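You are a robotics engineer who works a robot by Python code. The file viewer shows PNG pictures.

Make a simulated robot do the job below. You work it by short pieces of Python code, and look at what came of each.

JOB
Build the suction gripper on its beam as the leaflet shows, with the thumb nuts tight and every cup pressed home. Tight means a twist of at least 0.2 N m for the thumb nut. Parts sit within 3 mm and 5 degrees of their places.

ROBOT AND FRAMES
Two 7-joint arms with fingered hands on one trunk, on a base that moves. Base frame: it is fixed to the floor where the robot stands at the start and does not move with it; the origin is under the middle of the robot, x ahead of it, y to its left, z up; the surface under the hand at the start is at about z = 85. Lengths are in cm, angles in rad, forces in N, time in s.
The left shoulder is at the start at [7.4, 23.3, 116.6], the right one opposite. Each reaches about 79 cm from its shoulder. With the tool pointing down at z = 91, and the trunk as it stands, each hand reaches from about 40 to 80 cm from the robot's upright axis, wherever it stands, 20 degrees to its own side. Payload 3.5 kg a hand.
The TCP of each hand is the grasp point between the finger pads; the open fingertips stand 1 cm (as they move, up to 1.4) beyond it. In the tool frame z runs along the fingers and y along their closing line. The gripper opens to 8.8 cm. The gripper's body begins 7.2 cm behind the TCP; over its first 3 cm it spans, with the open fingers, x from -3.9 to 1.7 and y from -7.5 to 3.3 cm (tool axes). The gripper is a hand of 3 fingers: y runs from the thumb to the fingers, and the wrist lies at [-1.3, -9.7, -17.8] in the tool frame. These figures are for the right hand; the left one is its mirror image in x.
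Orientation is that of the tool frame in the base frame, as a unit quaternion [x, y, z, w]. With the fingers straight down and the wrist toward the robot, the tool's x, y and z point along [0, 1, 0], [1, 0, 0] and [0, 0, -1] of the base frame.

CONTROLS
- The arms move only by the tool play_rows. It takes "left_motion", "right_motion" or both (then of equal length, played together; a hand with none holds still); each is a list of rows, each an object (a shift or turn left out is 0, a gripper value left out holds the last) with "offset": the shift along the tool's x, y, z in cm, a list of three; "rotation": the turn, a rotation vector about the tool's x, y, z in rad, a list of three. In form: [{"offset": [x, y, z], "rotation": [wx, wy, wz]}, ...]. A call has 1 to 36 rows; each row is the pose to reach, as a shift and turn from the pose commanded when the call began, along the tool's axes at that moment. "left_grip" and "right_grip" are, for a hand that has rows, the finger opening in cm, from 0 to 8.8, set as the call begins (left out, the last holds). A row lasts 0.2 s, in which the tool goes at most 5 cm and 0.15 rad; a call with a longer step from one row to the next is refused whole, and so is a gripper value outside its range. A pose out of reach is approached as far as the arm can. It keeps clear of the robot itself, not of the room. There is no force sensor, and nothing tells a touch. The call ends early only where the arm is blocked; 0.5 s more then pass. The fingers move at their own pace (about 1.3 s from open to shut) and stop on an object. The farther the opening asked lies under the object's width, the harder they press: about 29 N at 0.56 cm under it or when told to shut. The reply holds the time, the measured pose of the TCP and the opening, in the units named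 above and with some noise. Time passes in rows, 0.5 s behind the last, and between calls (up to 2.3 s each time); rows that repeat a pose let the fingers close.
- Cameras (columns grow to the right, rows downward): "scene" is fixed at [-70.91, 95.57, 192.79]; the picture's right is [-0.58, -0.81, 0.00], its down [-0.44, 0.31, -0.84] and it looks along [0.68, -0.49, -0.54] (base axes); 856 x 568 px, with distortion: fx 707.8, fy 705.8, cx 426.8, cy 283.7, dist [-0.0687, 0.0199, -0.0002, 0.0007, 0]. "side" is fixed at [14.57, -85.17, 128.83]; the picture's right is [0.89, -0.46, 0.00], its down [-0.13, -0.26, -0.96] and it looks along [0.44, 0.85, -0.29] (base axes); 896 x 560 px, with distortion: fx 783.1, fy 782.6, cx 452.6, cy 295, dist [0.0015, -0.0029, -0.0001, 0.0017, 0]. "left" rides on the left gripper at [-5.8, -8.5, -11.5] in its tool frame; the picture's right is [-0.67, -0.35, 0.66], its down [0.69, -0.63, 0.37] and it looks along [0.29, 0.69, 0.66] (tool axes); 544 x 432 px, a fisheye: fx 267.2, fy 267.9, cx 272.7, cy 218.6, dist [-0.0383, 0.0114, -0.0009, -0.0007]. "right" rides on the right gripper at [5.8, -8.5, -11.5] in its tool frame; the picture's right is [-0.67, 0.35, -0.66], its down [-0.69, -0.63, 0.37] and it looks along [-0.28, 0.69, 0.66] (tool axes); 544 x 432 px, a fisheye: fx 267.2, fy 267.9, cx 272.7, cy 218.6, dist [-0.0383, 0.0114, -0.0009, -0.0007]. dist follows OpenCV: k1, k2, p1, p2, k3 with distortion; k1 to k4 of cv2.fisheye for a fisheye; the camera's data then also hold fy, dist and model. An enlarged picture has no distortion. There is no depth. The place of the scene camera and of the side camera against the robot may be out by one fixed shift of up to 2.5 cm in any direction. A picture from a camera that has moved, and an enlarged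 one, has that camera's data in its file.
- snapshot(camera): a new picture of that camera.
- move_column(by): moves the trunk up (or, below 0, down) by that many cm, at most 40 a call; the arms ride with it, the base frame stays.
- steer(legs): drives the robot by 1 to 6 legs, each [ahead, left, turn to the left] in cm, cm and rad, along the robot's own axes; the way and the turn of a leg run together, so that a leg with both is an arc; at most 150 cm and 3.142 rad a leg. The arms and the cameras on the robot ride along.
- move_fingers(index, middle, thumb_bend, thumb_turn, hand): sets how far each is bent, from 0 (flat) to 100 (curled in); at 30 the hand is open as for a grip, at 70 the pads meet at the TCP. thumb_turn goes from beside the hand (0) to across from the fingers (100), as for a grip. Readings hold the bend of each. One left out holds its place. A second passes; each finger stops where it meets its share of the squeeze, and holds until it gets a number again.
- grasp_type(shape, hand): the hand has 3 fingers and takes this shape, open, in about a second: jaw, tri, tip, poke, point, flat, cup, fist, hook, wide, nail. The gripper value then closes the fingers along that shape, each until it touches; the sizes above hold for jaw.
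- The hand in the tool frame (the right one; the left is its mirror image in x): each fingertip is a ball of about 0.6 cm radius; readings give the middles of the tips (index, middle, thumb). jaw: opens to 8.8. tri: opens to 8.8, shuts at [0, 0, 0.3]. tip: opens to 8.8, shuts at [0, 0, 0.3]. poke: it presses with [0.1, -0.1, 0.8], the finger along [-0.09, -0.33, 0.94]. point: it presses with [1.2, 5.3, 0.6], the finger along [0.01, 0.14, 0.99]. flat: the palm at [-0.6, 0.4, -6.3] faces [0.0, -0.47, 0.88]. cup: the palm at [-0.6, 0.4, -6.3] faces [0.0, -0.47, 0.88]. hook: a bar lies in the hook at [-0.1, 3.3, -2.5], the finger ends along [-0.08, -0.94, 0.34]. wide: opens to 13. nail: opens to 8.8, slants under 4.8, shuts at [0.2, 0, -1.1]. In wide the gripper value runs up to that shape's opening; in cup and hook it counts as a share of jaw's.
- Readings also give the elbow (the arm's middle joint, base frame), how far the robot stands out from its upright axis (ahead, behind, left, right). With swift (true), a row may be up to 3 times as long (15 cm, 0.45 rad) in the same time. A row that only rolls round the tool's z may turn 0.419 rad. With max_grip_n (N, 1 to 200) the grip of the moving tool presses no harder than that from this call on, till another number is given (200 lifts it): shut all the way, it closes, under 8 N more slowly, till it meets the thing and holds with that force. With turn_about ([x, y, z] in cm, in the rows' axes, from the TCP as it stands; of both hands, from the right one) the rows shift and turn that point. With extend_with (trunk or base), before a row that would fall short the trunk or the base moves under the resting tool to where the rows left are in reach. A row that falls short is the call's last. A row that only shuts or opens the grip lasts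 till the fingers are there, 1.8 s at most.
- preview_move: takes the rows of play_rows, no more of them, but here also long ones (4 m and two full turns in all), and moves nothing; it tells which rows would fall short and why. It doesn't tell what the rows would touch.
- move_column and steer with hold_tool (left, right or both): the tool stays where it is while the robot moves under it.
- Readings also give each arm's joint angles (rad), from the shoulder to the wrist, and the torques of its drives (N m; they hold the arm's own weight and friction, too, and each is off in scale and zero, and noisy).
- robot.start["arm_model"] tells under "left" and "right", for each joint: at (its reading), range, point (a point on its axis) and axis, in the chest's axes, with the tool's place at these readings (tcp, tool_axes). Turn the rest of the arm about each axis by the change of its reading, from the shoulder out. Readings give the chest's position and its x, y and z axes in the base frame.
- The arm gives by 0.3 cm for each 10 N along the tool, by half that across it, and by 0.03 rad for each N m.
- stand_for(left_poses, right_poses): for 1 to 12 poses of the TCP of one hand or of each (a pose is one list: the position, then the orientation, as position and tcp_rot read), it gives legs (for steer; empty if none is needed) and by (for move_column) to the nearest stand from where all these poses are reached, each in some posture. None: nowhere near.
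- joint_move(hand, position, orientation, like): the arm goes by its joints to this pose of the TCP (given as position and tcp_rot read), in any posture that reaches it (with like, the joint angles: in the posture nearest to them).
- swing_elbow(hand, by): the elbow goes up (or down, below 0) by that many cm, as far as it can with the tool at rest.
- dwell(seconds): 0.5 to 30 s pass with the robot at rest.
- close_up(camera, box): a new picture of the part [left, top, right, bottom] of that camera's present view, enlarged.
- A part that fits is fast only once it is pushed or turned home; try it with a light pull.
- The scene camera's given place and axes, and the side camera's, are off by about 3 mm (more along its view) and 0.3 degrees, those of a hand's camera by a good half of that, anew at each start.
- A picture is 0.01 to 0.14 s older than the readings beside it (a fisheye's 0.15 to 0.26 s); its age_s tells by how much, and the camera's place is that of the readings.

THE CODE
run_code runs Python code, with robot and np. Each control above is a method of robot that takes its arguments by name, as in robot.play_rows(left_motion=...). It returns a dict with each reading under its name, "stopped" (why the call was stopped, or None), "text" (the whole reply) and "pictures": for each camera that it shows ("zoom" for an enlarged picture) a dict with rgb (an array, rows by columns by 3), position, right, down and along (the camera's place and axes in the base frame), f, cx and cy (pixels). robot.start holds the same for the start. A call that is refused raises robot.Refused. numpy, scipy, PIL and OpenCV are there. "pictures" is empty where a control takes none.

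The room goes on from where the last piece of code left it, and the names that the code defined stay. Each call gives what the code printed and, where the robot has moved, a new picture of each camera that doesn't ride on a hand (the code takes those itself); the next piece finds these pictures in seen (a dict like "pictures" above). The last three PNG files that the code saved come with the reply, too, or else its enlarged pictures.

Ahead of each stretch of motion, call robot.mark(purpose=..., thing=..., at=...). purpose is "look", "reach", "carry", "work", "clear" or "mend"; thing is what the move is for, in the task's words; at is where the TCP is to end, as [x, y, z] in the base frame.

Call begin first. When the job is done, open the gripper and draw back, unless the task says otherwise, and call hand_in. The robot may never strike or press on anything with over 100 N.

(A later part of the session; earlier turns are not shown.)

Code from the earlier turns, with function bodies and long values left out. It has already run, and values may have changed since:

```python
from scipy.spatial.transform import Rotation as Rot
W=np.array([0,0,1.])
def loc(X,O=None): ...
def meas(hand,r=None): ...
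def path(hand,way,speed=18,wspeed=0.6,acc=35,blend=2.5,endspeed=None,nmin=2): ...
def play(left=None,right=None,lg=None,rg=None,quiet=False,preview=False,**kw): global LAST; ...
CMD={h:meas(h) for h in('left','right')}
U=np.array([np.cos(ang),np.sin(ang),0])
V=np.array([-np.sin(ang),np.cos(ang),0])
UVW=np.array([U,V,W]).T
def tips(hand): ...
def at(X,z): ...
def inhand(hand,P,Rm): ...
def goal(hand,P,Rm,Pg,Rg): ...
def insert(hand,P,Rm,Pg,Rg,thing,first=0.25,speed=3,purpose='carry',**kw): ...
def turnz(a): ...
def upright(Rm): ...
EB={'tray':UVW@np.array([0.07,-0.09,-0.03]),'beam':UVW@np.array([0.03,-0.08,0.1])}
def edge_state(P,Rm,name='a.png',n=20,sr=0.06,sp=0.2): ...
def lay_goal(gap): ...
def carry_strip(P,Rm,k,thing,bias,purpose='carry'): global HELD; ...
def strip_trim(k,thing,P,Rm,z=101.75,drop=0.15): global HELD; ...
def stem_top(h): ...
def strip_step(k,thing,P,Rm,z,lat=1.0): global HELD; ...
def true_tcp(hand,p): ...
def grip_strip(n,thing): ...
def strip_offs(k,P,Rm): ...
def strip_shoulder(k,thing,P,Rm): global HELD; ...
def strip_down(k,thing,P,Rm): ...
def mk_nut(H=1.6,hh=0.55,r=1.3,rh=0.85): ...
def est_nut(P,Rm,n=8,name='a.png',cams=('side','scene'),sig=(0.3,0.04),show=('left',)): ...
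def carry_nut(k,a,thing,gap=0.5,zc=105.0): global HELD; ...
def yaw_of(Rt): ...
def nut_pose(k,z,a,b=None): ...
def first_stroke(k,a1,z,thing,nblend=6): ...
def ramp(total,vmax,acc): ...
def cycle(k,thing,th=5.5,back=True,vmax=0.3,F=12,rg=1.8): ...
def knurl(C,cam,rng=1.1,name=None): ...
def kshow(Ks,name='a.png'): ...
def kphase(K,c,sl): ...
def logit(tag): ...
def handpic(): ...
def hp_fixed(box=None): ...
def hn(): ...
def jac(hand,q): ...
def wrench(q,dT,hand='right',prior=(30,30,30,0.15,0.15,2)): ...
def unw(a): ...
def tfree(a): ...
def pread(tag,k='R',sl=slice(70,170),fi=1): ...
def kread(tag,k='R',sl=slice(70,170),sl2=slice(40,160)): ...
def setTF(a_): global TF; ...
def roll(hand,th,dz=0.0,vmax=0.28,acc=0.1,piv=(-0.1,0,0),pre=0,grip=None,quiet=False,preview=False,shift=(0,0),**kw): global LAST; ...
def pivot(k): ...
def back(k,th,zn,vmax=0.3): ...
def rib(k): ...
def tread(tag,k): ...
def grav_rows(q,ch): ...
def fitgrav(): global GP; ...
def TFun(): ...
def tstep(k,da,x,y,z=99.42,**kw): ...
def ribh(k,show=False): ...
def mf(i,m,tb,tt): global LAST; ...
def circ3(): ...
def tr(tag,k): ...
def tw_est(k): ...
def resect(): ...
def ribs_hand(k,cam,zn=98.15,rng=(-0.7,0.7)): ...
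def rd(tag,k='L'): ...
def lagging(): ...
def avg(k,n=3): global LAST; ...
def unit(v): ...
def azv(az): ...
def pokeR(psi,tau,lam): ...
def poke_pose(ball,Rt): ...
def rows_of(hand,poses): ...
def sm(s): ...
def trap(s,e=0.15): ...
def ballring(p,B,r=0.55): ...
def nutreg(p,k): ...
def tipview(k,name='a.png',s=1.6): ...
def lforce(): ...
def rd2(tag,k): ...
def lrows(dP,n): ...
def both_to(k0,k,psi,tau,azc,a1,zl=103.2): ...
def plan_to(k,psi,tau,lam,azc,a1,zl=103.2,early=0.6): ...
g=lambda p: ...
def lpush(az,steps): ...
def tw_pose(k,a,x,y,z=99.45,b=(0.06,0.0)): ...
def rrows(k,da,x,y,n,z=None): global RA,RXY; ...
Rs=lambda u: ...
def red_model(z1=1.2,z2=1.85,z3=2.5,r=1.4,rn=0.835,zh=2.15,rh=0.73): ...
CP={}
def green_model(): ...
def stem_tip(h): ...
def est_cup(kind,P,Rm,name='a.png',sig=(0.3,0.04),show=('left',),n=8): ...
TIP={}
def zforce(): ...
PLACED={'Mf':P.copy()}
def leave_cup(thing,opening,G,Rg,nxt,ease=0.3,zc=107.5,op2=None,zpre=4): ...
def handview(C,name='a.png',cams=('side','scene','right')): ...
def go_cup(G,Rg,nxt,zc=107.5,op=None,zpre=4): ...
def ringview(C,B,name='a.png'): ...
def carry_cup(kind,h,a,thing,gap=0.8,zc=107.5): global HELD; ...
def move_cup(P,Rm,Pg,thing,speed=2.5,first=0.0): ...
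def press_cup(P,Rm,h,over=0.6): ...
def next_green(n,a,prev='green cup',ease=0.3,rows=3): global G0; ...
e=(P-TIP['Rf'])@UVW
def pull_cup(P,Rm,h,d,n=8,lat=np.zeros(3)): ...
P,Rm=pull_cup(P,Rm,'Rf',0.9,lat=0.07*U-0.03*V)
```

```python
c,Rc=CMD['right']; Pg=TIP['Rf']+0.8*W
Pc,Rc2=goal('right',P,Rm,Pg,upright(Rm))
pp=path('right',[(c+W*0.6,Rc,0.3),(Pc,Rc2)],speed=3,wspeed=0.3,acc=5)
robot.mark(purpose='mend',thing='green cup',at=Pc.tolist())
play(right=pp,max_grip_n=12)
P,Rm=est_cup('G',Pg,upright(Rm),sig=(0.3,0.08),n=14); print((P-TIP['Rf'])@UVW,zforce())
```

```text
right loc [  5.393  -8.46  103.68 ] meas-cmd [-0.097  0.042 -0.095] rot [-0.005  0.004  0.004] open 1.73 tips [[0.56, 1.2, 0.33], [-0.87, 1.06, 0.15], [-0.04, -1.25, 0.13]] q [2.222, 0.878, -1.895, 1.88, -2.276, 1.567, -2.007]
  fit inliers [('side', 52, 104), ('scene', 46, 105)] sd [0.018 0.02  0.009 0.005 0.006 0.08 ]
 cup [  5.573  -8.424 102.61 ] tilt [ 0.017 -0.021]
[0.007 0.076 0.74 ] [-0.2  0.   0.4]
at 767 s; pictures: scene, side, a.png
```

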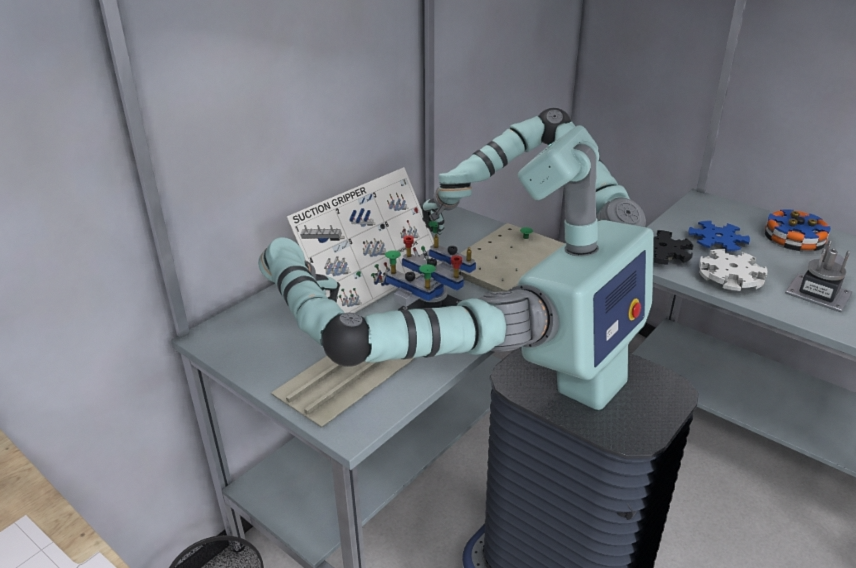

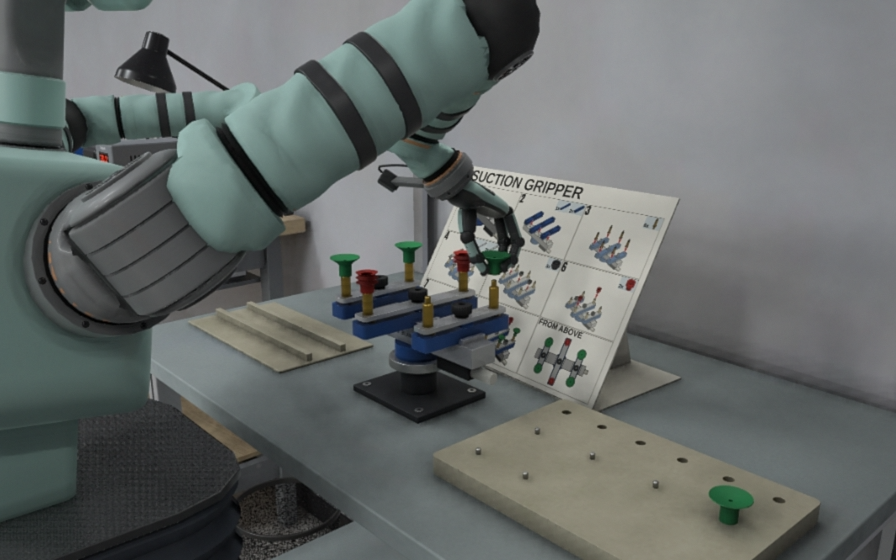

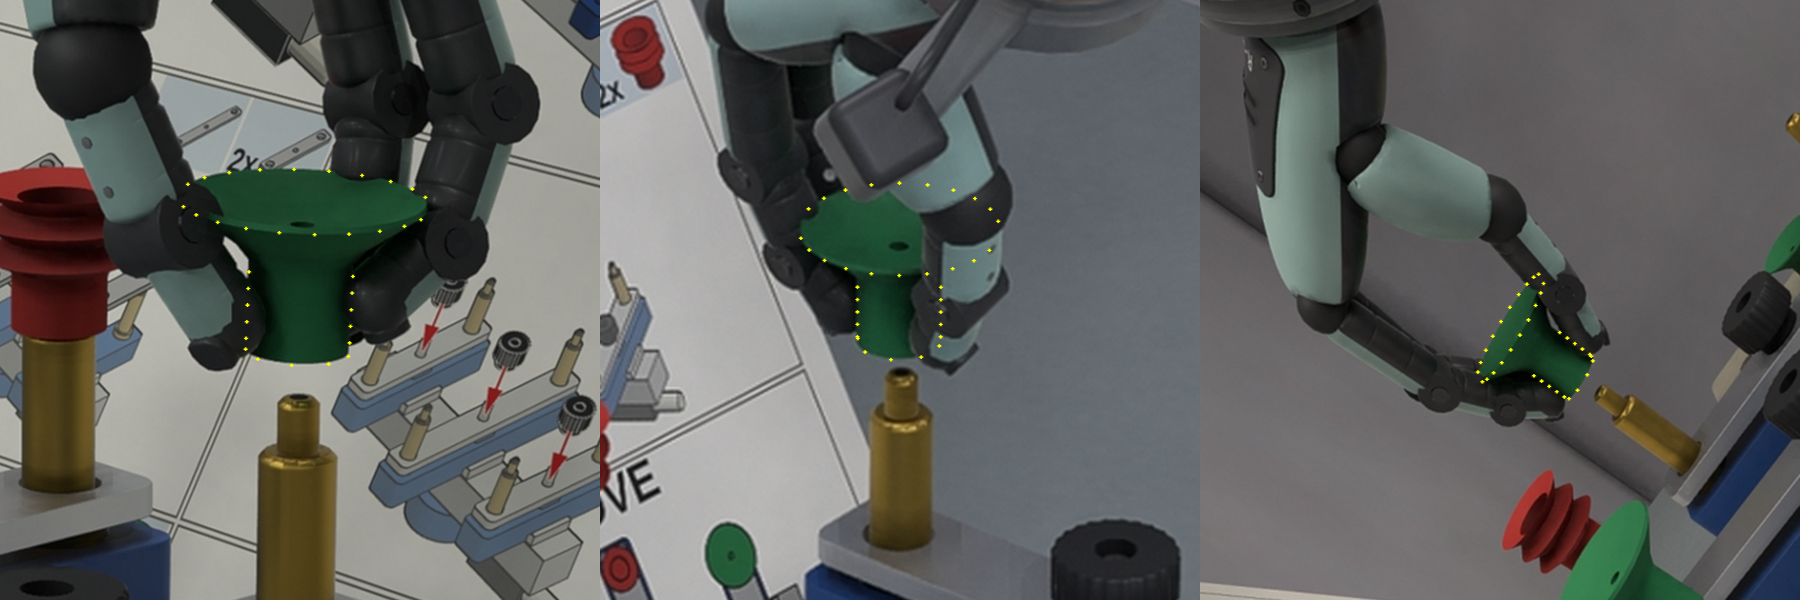

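```python
insert('right',P,Rm,at(TIP['Rf'],101.3),upright(Rm),'green cup',first=0.5,speed=2,purpose='mend')
f_=zforce(); print(f_)
P,Rm=est_cup('G',at(TIP['Rf'],101.3),upright(Rm),sig=(0.3,0.06),n=14)
e=(P-TIP['Rf'])@UVW; print(e,(meas('right')[0]-CMD['right'][0])@UVW)
assert e[2]<-0.35 and abs(f_[2])<3
P,Rm=press_cup(P,Rm,'Rf',over=0.7)
```

```text
right loc [  5.493  -8.435 102.3  ] meas-cmd [ 0.03   0.118 -0.165] rot [-0.006  0.005  0.003] open 1.72 tips [[0.56, 1.2, 0.33], [-0.87, 1.06, 0.15], [-0.04, -1.25, 0.13]] q [2.211, 0.857, -1.916, 1.897, -2.321, 1.571, -1.965]
[ 0.1  0.6 -1.3]
  fit inliers [('side', 58, 104), ('scene', 43, 103)] sd [0.018 0.02  0.008 0.005 0.006 0.06 ]
 cup [  5.553  -8.482 101.394] tilt [-0.002 -0.001]
[-0.013  0.018 -0.476] [ 0.03   0.118 -0.165]
right loc [  5.463  -8.468 101.58 ] meas-cmd [0.001 0.085 0.27 ] rot [-0.006  0.     0.003] open 1.6 tips [[0.34, 1.06, 0.13], [-0.87, 1.06, 0.15], [0.02, -1.16, 0.14]] q [2.196, 0.848, -1.922, 1.899, -2.34, 1.564, -1.941]
[ -3.8   0.5 -11.8]
  fit inliers [('side', 62, 104), ('scene', 33, 104)] sd [0.017 0.02  0.009 0.005 0.006 0.04 ]
 cup [  5.535  -8.513 100.926] tilt [ 0.004 -0.016]
[-0.031 -0.013 -0.944]
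at 770 s; pictures: scene, side, a.png
```

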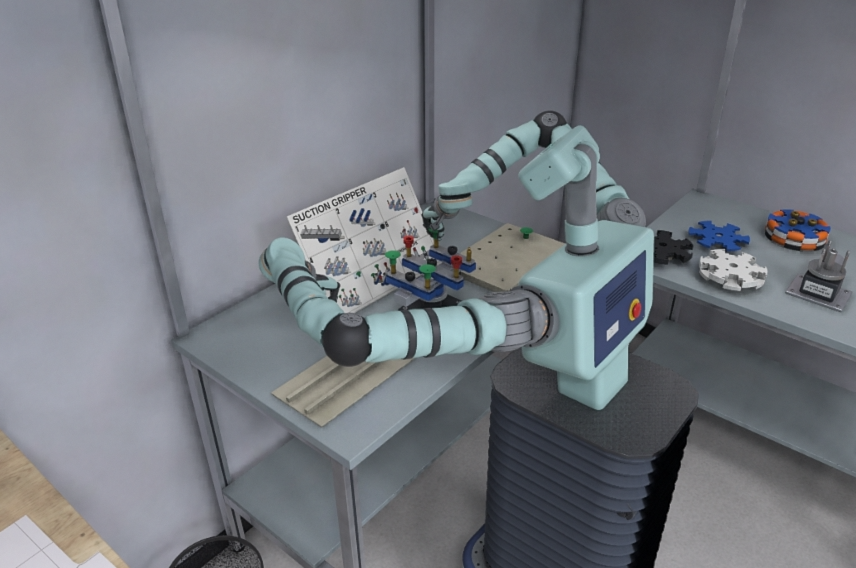

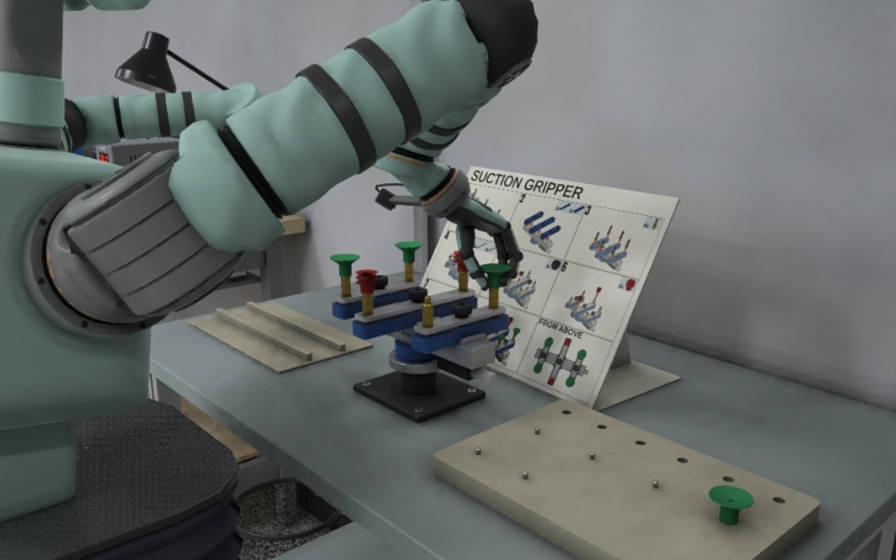

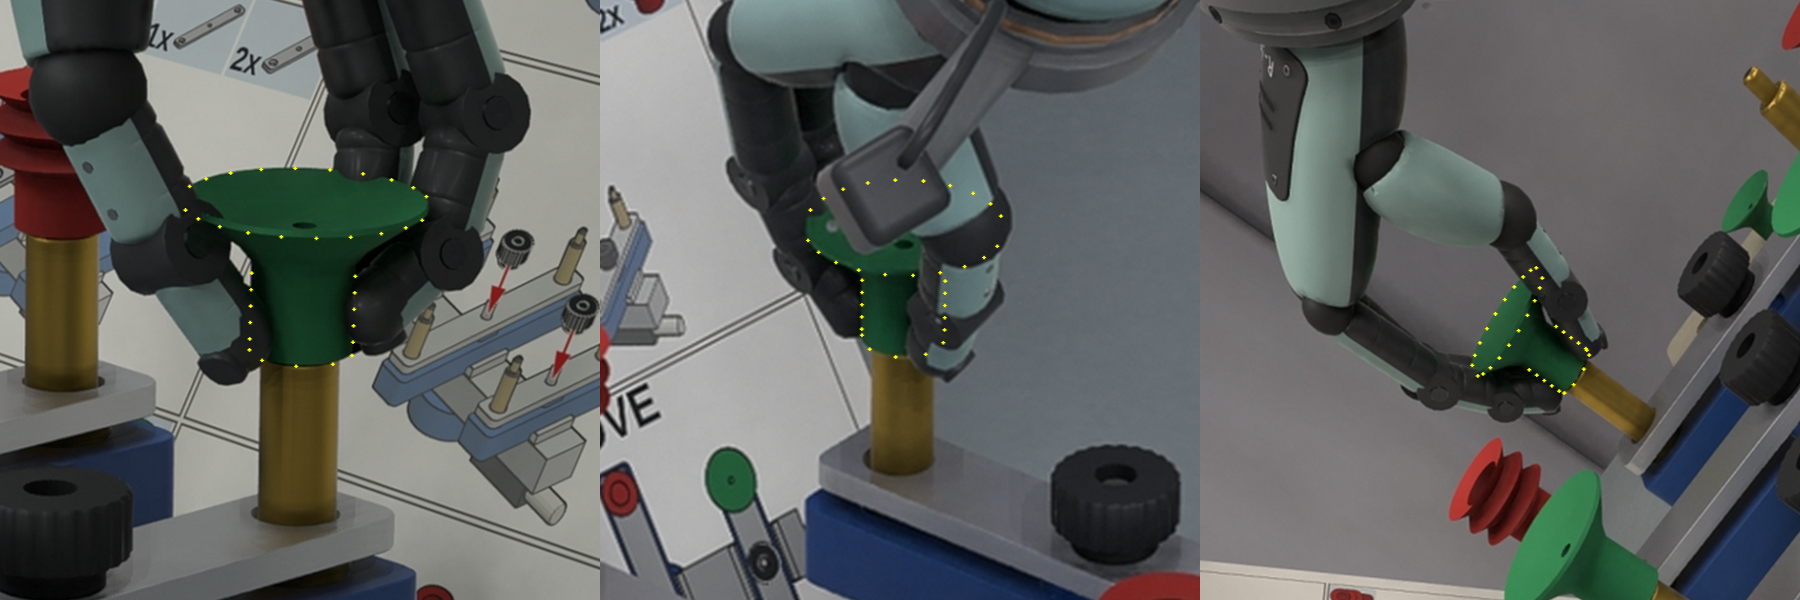

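```python
P,Rm=pull_cup(P,Rm,'Rf',0.68,lat=0.08*U)
```

```text
right loc [  5.556  -8.431 101.84 ] meas-cmd [ 0.013  0.122 -0.15 ] rot [-0.008  0.004  0.001] open 1.61 tips [[0.45, 1.11, 0.34], [-0.87, 1.06, 0.15], [0.16, -1.4, 0.2]] q [2.201, 0.85, -1.922, 1.895, -2.332, 1.567, -1.951]
[-1.1 -0.3  1.7] hand rose 0.2600000000000051
  fit inliers [('side', 62, 104), ('scene', 37, 102)] sd [0.017 0.021 0.009 0.005 0.006 0.04 ]
 cup [  5.525  -8.539 100.946] tilt [ 0.001 -0.006]
[-0.041 -0.039 -0.924] [-0.01  -0.027  0.02 ]
at 771 s; pictures: scene, side, a.png
```

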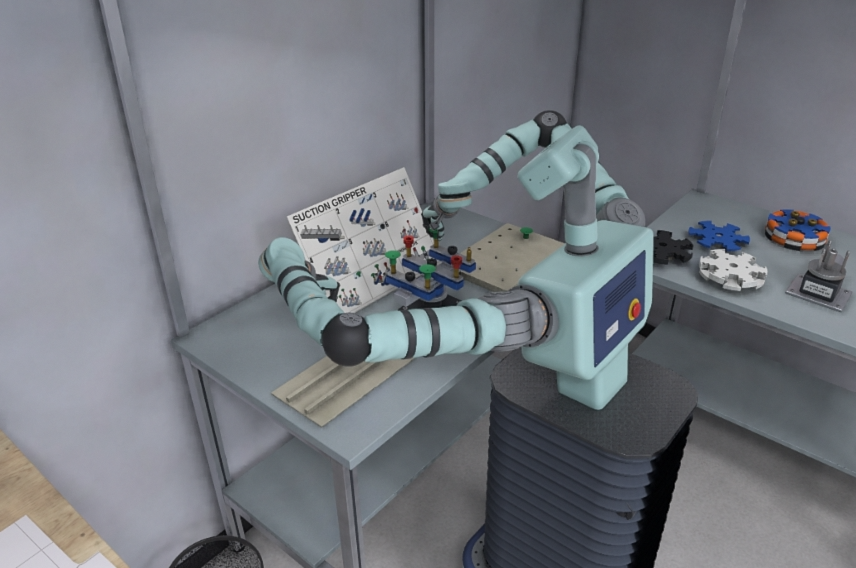

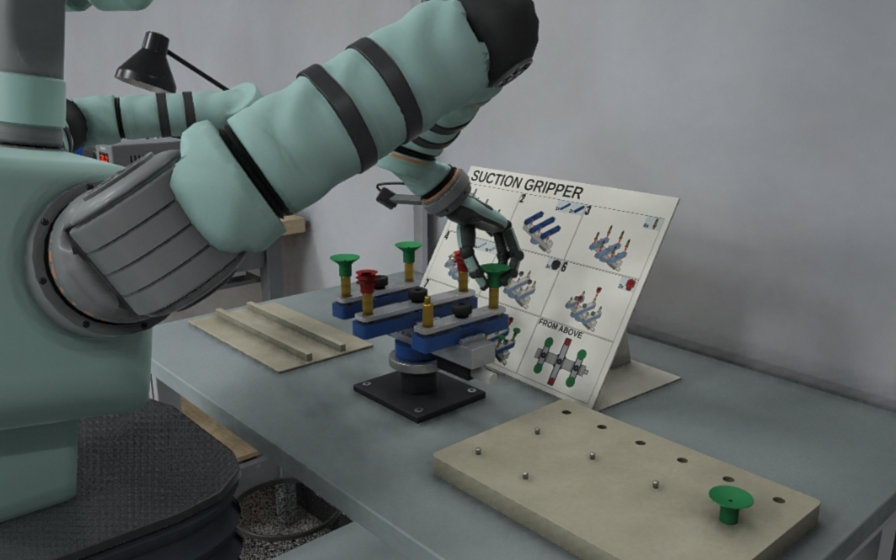

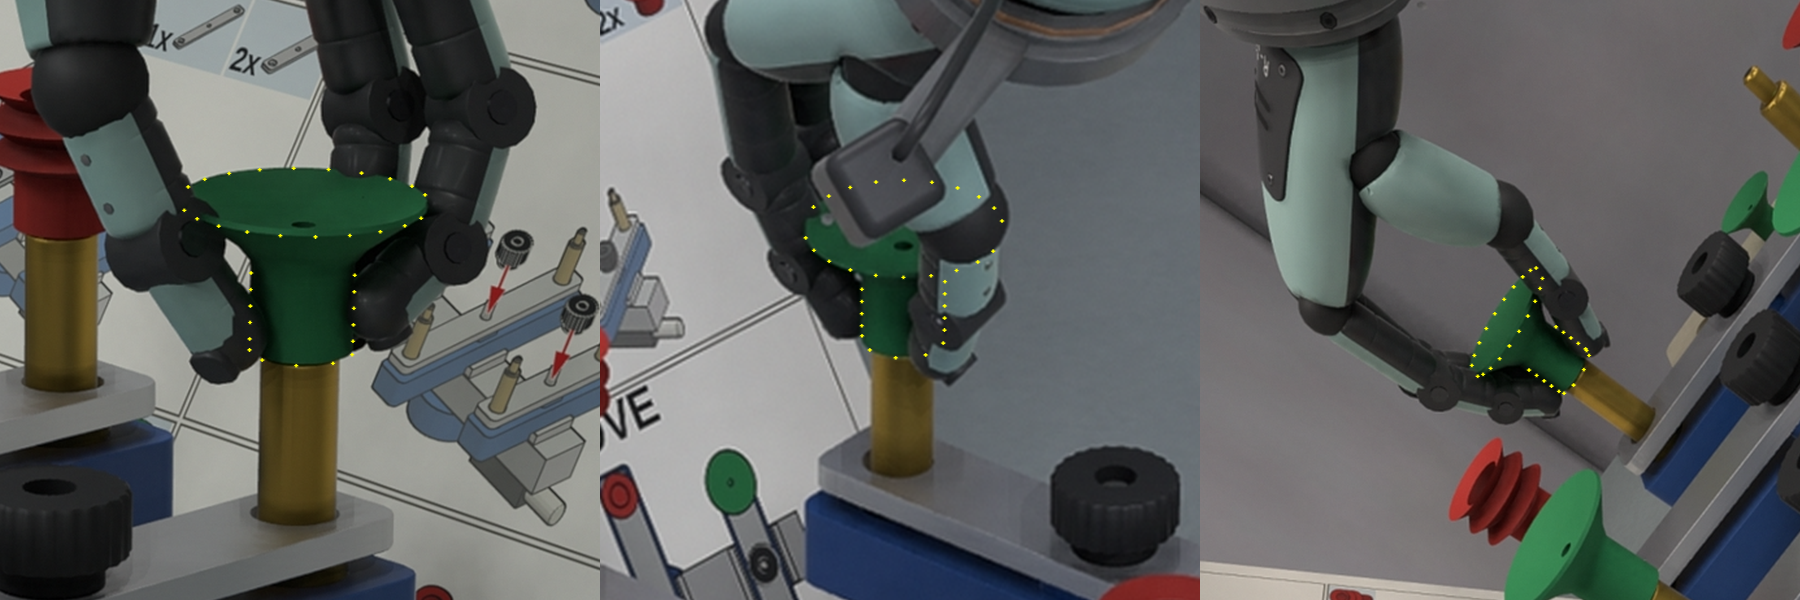

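```python
P,Rm=pull_cup(P,Rm,'Rf',0.15,lat=0.04*U)
```

```text
right loc [  5.58   -8.458 101.87 ] meas-cmd [-0.003  0.095 -0.27 ] rot [-0.008  0.004  0.001] open 1.67 tips [[0.45, 1.11, 0.34], [-0.87, 1.06, 0.15], [-0.02, -1.5, 0.06]] q [2.203, 0.852, -1.922, 1.897, -2.33, 1.567, -1.953]
[-1.3 -1.   5.1] hand rose 0.030000000000001137
  fit inliers [('side', 64, 105), ('scene', 38, 104)] sd [0.018 0.023 0.009 0.005 0.006 0.04 ]
 cup [  5.532  -8.546 100.947] tilt [ 0.001 -0.009]
[-0.034 -0.046 -0.923] [ 0.006 -0.007  0.001]
at 772 s; pictures: scene, side, a.png
```

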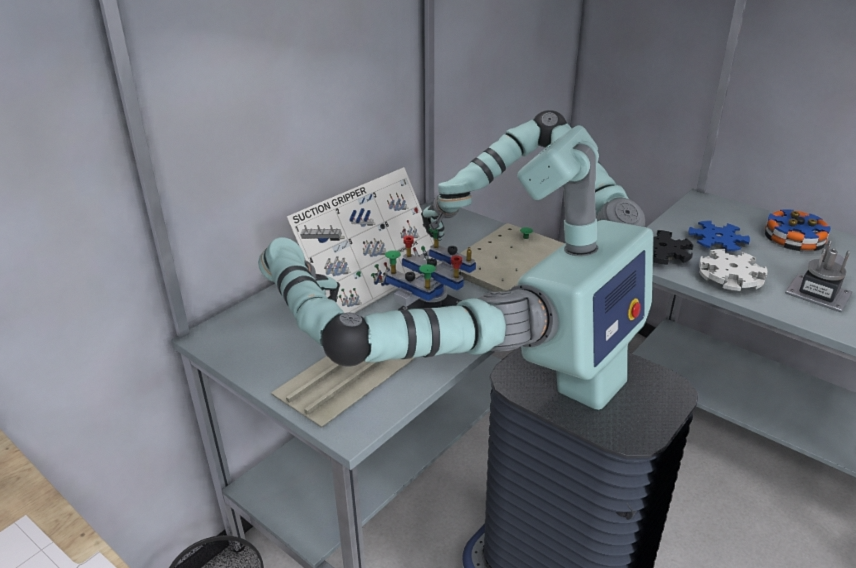

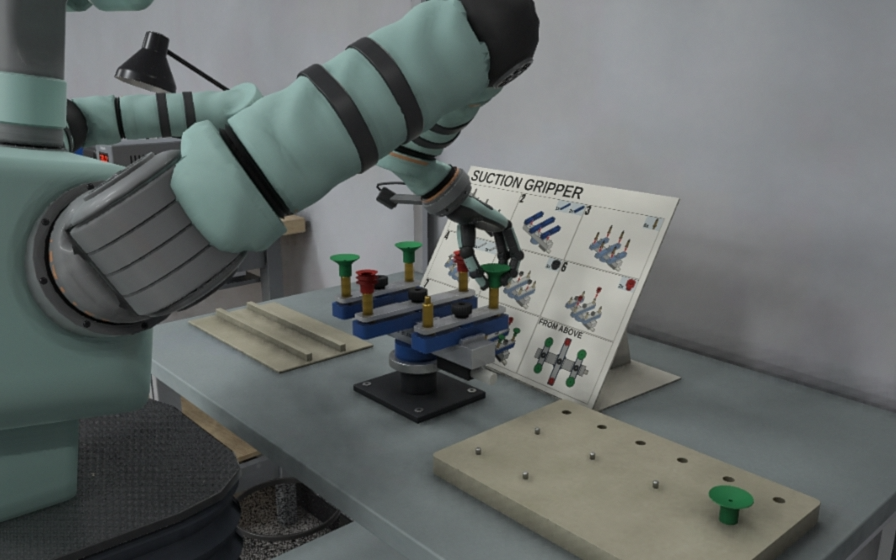

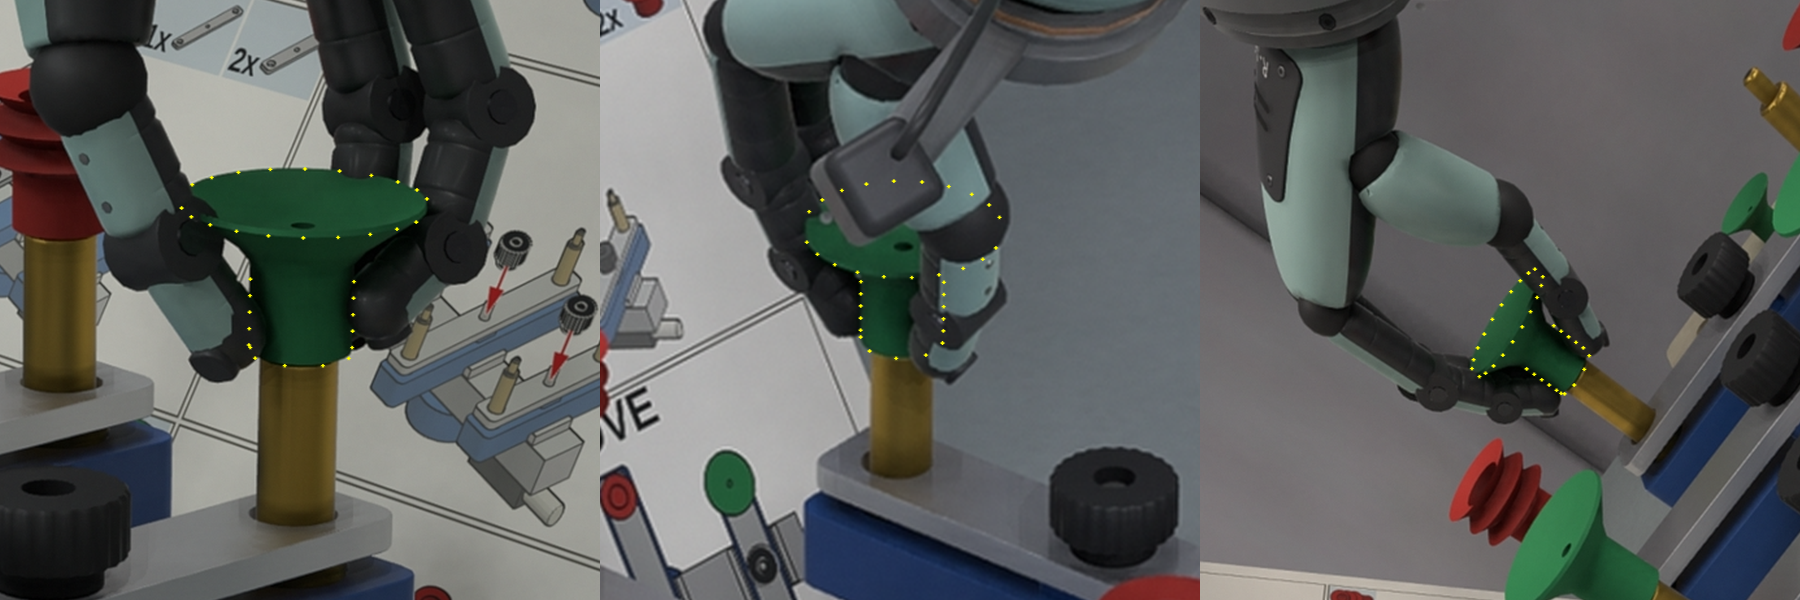

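```python
PLACED['Rf']=P.copy()
EBT=0.05*U+0.08*V+0.08*W
next_green('G4',-0.7,ease=0.2,rows=4)
```

```text
23 rows: every row is in reach
right fingertips at the last pose, as now bent (base frame): [[69.3, -38.5, 88.1], [68.6, -39.7, 88.2], [66.8, -37.9, 88.3]]
open 4.67 [[0.53, 3.11, 0.41], [-0.92, 3.09, 0.31], [0.03, -3.14, 0.12]]
right loc [  0.102 -45.333  88.32 ] meas-cmd [ 0.163  0.056 -0.1  ] rot [-0.001  0.004  0.005] open 5.16 tips [[0.51, 3.26, 0.3], [-0.94, 3.16, 0.24], [0.02, -3.25, 0.3]] q [1.785, 1.677, -2.152, 1.883, -2.508, 0.951, -1.726]
err [ 0.113 -0.024 -0.18 ] tool [0.055 0.102 0.18 ]
[array([  2.931, -47.029,  88.011]), array([  1.926, -48.078,  88.076]), array([ -2.383, -43.237,  88.027])] [ 0.8 -0.  -1. ]
at 779 s; pictures: scene, side, a.png
```

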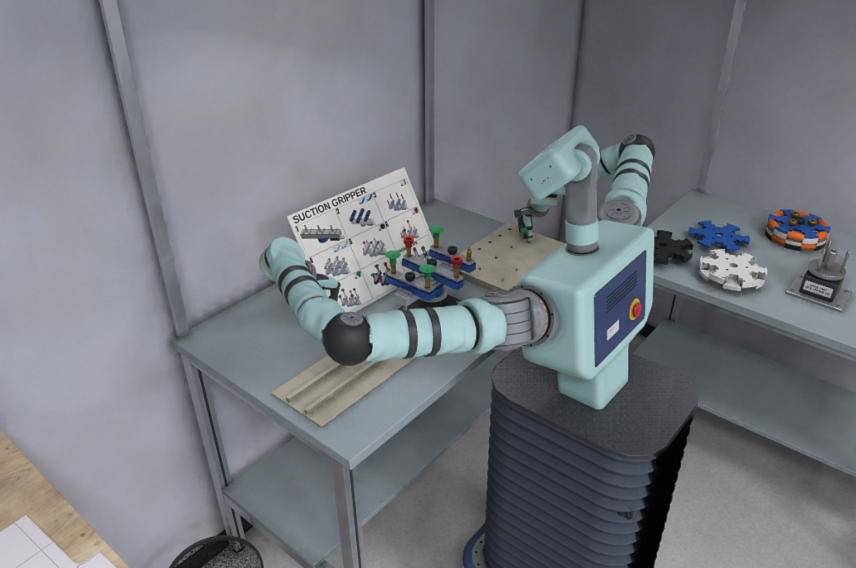

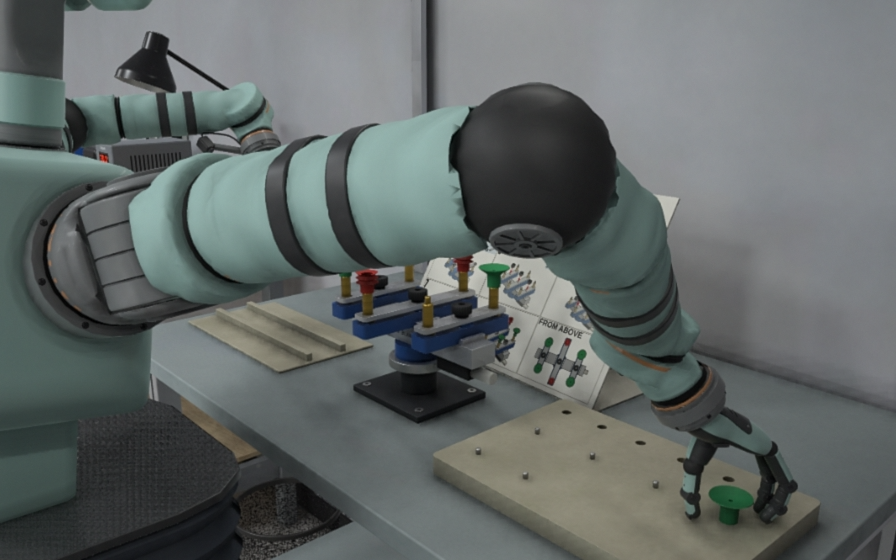

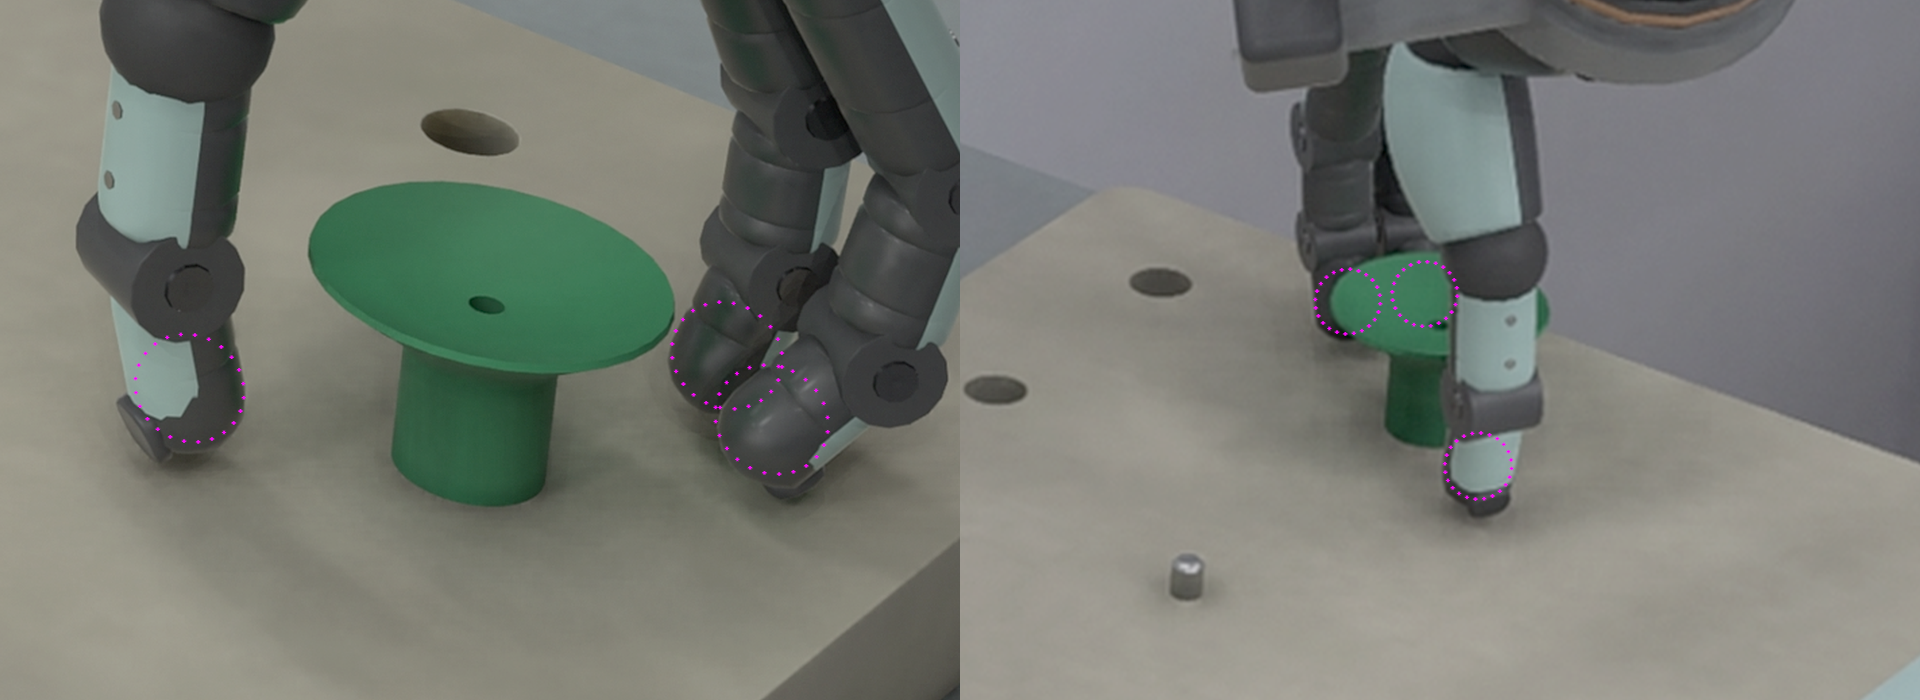

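```python
Ps,Rs_=stem_top('Rn'); tp=Ps+Rs_[:,2]*4.7; print(loc(tp),loc(TIP['Rn'])); TIP['Rn']=at(tp,101.87)
c,Rc=CMD['right']; c2=c+W*0.12-Rc[:,1]*0.08-Rc[:,0]*0.08
robot.mark(purpose='reach',thing='green cup',at=c2.tolist())
play(right=[(c2,Rc)]*5,rg=1.0,max_grip_n=12)
P,Rm=est_cup('G',CP['G4']+W*0.2,Rot.from_rotvec(0.1*Rc[:,1]).as_matrix()@UVW,show=('right',),sig=(0.3,0.15),n=16)
HELD=inhand('right',P,Rm); print(HELD[0],HELD[1][:,2], zforce(), [loc(t) for t in tips('right')])
```

```text
fixed: end [ -5.449  -8.481 100.852] tilt [-0.001  0.002]
  fit inliers [('side', 41, 95), ('scene', 61, 95)] sd [0.022 0.033 0.019 0.011 0.007 0.05 ]
 all:   end [ -5.451  -8.481 100.851] tilt [-0.001  0.001]
[ -5.452  -8.481 101.851] [ -5.448  -8.477 101.87 ]
right loc [ -0.214 -45.353  88.41 ] meas-cmd [-0.04   0.046 -0.13 ] rot [0.001 0.004 0.005] open 1.92 tips [[0.48, 1.44, 0.35], [-0.88, 1.08, 0.16], [0.06, -1.38, 0.15]] q [1.787, 1.686, -2.152, 1.892, -2.512, 0.955, -1.731]
  fit inliers [('side', 65, 99), ('scene', 55, 105)] sd [0.018 0.016 0.013 0.008 0.015 0.149]
 cup [  0.1   -45.462  87.21 ] tilt [-0.071 -0.077]
[0.12  0.315 1.199] [-0.108 -0.009 -0.994] [0.3 0.3 0. ] [array([  1.198, -45.906,  88.053]), array([  0.052, -46.72 ,  88.248]), array([ -1.236, -44.423,  88.265])]
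at 780 s; pictures: scene, side, a.png
```

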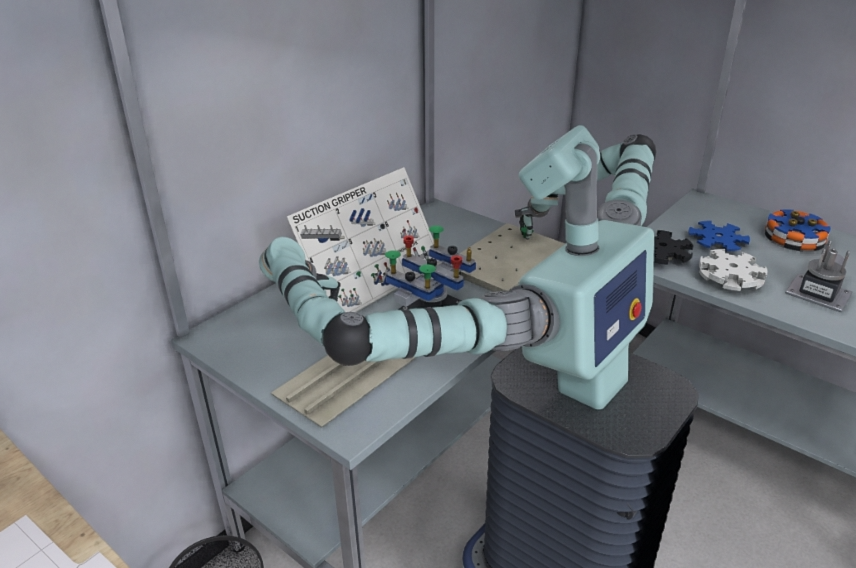

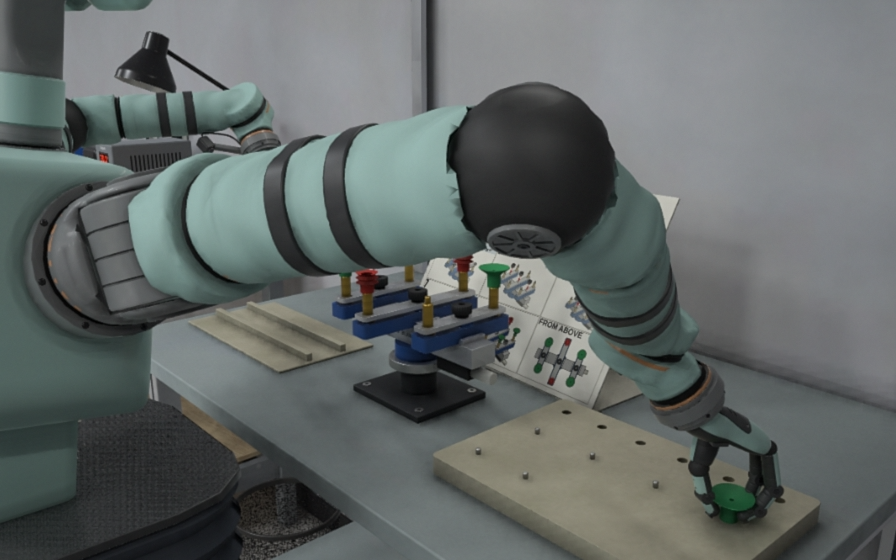

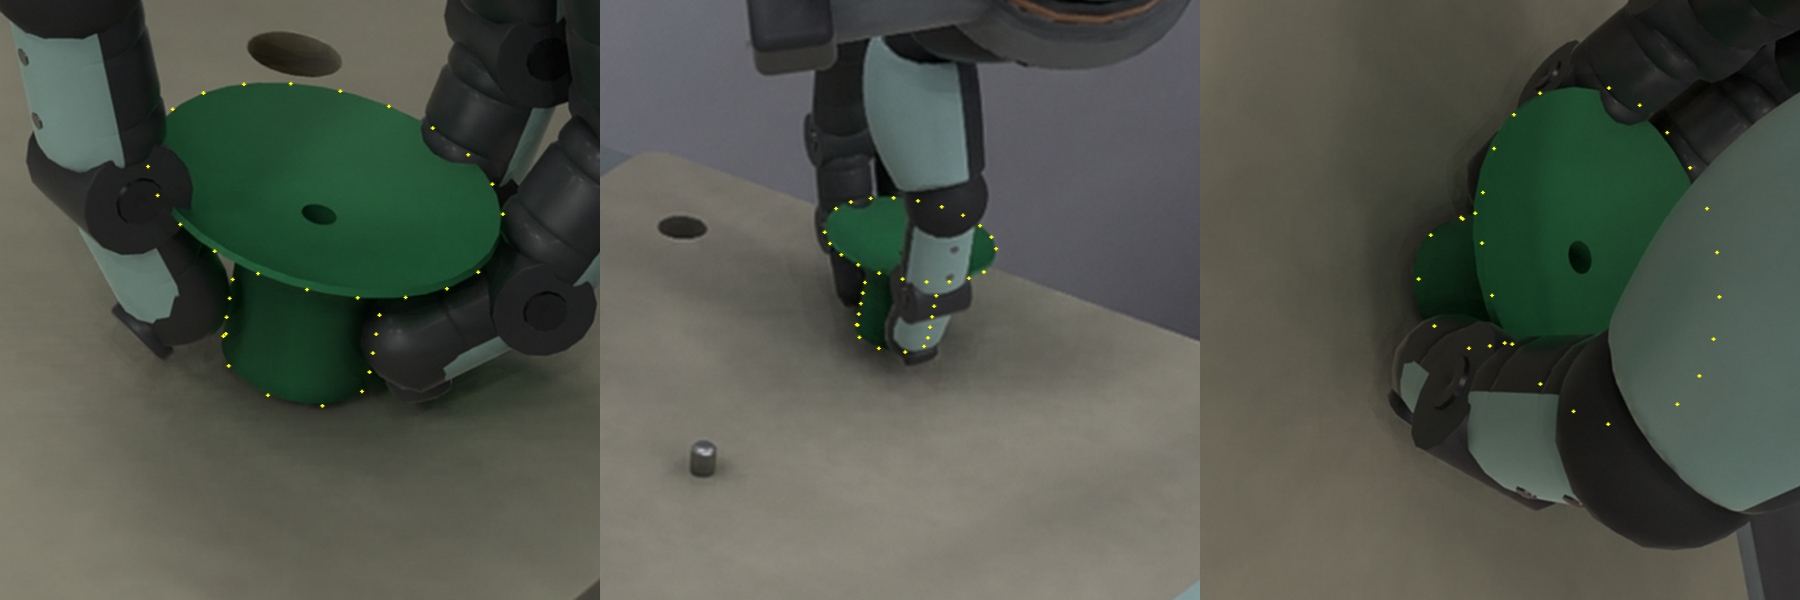

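```python
H0=HELD
ax=np.array([-0.19,0.0,0]); ax[2]=-np.sqrt(1-ax@ax); k=np.cross(H0[1][:,2],ax)
HELD=(np.array([0.2,0.16,1.2]),Rot.from_rotvec(k).as_matrix()@H0[1])
EB['beam']=-0.02*U+0.08*V-0.08*W
P,Rm=carry_cup('G','Rn',-0.3,'green cup',gap=0.5,zc=106.5); print(HELD[1][:,2])
```

```text
23 rows: every row is in reach
right fingertips at the last pose, as now bent (base frame): [[54.7, -3.8, 103.2], [54.3, -5.2, 103.6], [51.8, -4.2, 103.5]]
right loc [ -5.644  -8.5   103.58 ] meas-cmd [-0.069 -0.017 -0.086] rot [0.001 0.003 0.   ] open 1.92 tips [[0.52, 1.19, 0.32], [-0.88, 1.08, 0.16], [0.06, -1.38, 0.15]] q [2.236, 0.965, -1.751, 2.248, -2.309, 1.857, -1.799]
  fit inliers [('side', 62, 105), ('scene', 49, 103)] sd [0.014 0.02  0.008 0.005 0.005 0.15 ]
 cup [ -5.495  -8.473 102.428] tilt [ 0.012 -0.008]
[0.287 0.138 1.117] [-0.044  0.007  0.558] [ 0.6 -0.1 -0.4]
[-0.194  0.011 -0.981]
at 786 s; pictures: scene, side, a.png
```

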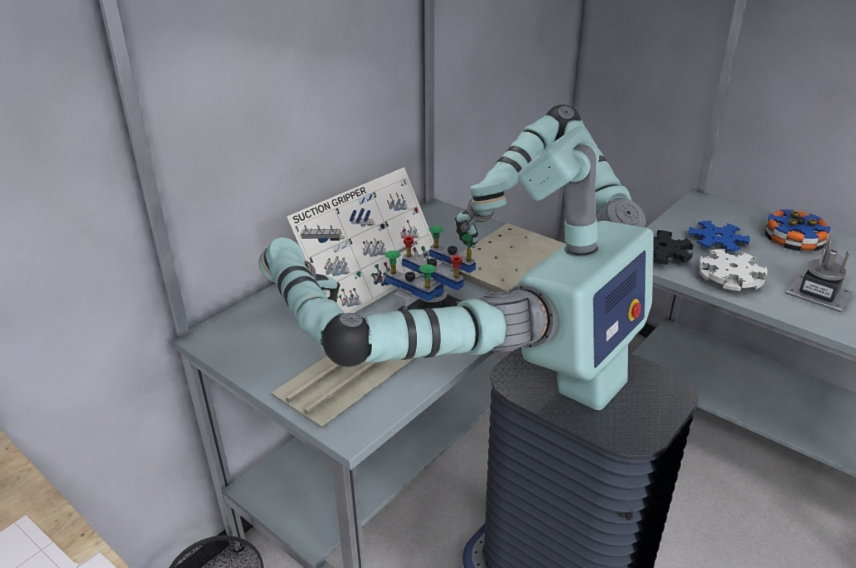

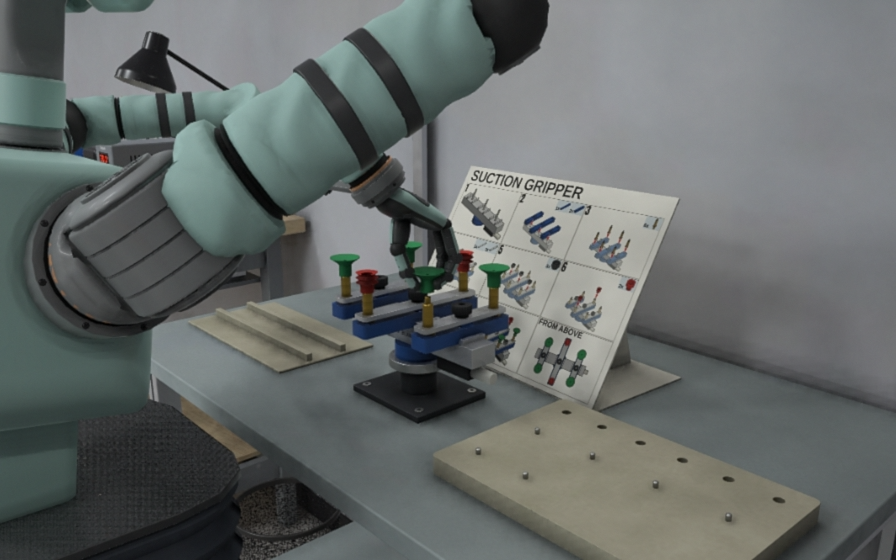

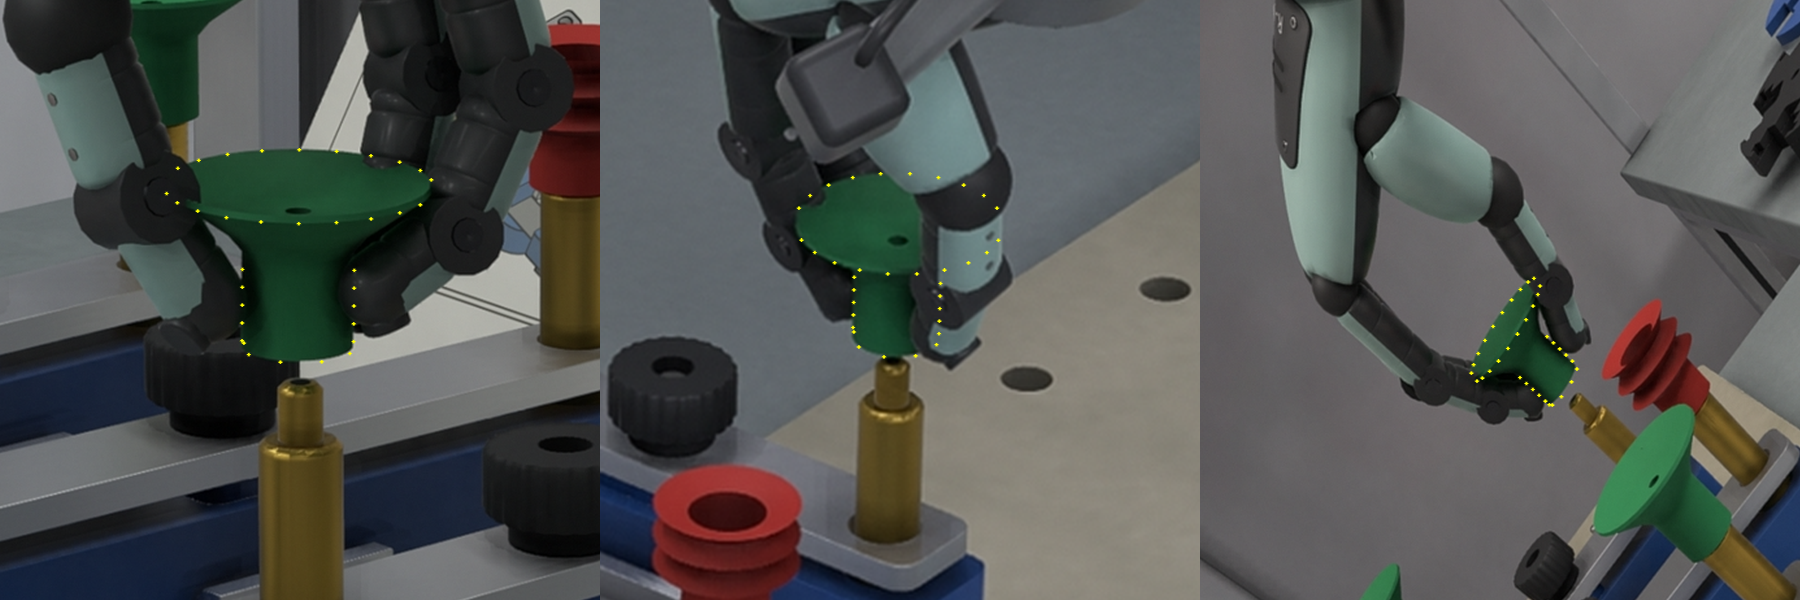

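```python
insert('right',P,Rm,at(TIP['Rn'],101.3),upright(Rm),'green cup',first=0.4,speed=2)
f_=zforce(); print(f_)
P,Rm=est_cup('G',at(TIP['Rn'],101.3),upright(Rm),sig=(0.3,0.06),n=14)
e=(P-TIP['Rn'])@UVW; print(e,(meas('right')[0]-CMD['right'][0])@UVW)
assert e[2]<-0.35 and abs(f_[2])<3
P,Rm=press_cup(P,Rm,'Rn',over=0.7)
```

```text
right loc [ -5.612  -8.457 102.47 ] meas-cmd [-0.066  0.023 -0.067] rot [-0.008  0.008  0.001] open 1.92 tips [[0.52, 1.19, 0.32], [-0.88, 1.08, 0.16], [0.06, -1.38, 0.15]] q [2.22, 0.944, -1.772, 2.255, -2.34, 1.857, -1.772]
[ 0.9 -0.8 -1.5]
  fit inliers [('side', 68, 105), ('scene', 44, 103)] sd [0.014 0.02  0.008 0.004 0.005 0.06 ]
 cup [ -5.463  -8.508 101.344] tilt [ 0.008 -0.008]
[-0.011 -0.027 -0.526] [-0.066  0.023 -0.067]
right loc [ -5.507  -8.371 101.76 ] meas-cmd [0.04  0.109 0.327] rot [-0.008  0.004  0.001] open 1.66 tips [[0.55, 1.02, 0.18], [-1.03, 0.78, 0.01], [-0.06, -1.18, 0.07]] q [2.204, 0.93, -1.782, 2.253, -2.361, 1.85, -1.751]
[-0.9  0.7 -8.2]
  fit inliers [('side', 59, 105), ('scene', 34, 105)] sd [0.017 0.022 0.008 0.005 0.006 0.04 ]
 cup [ -5.465  -8.488 100.958] tilt [ 0.057 -0.051]
[-0.013 -0.007 -0.912]
at 789 s; pictures: scene, side, a.png
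```

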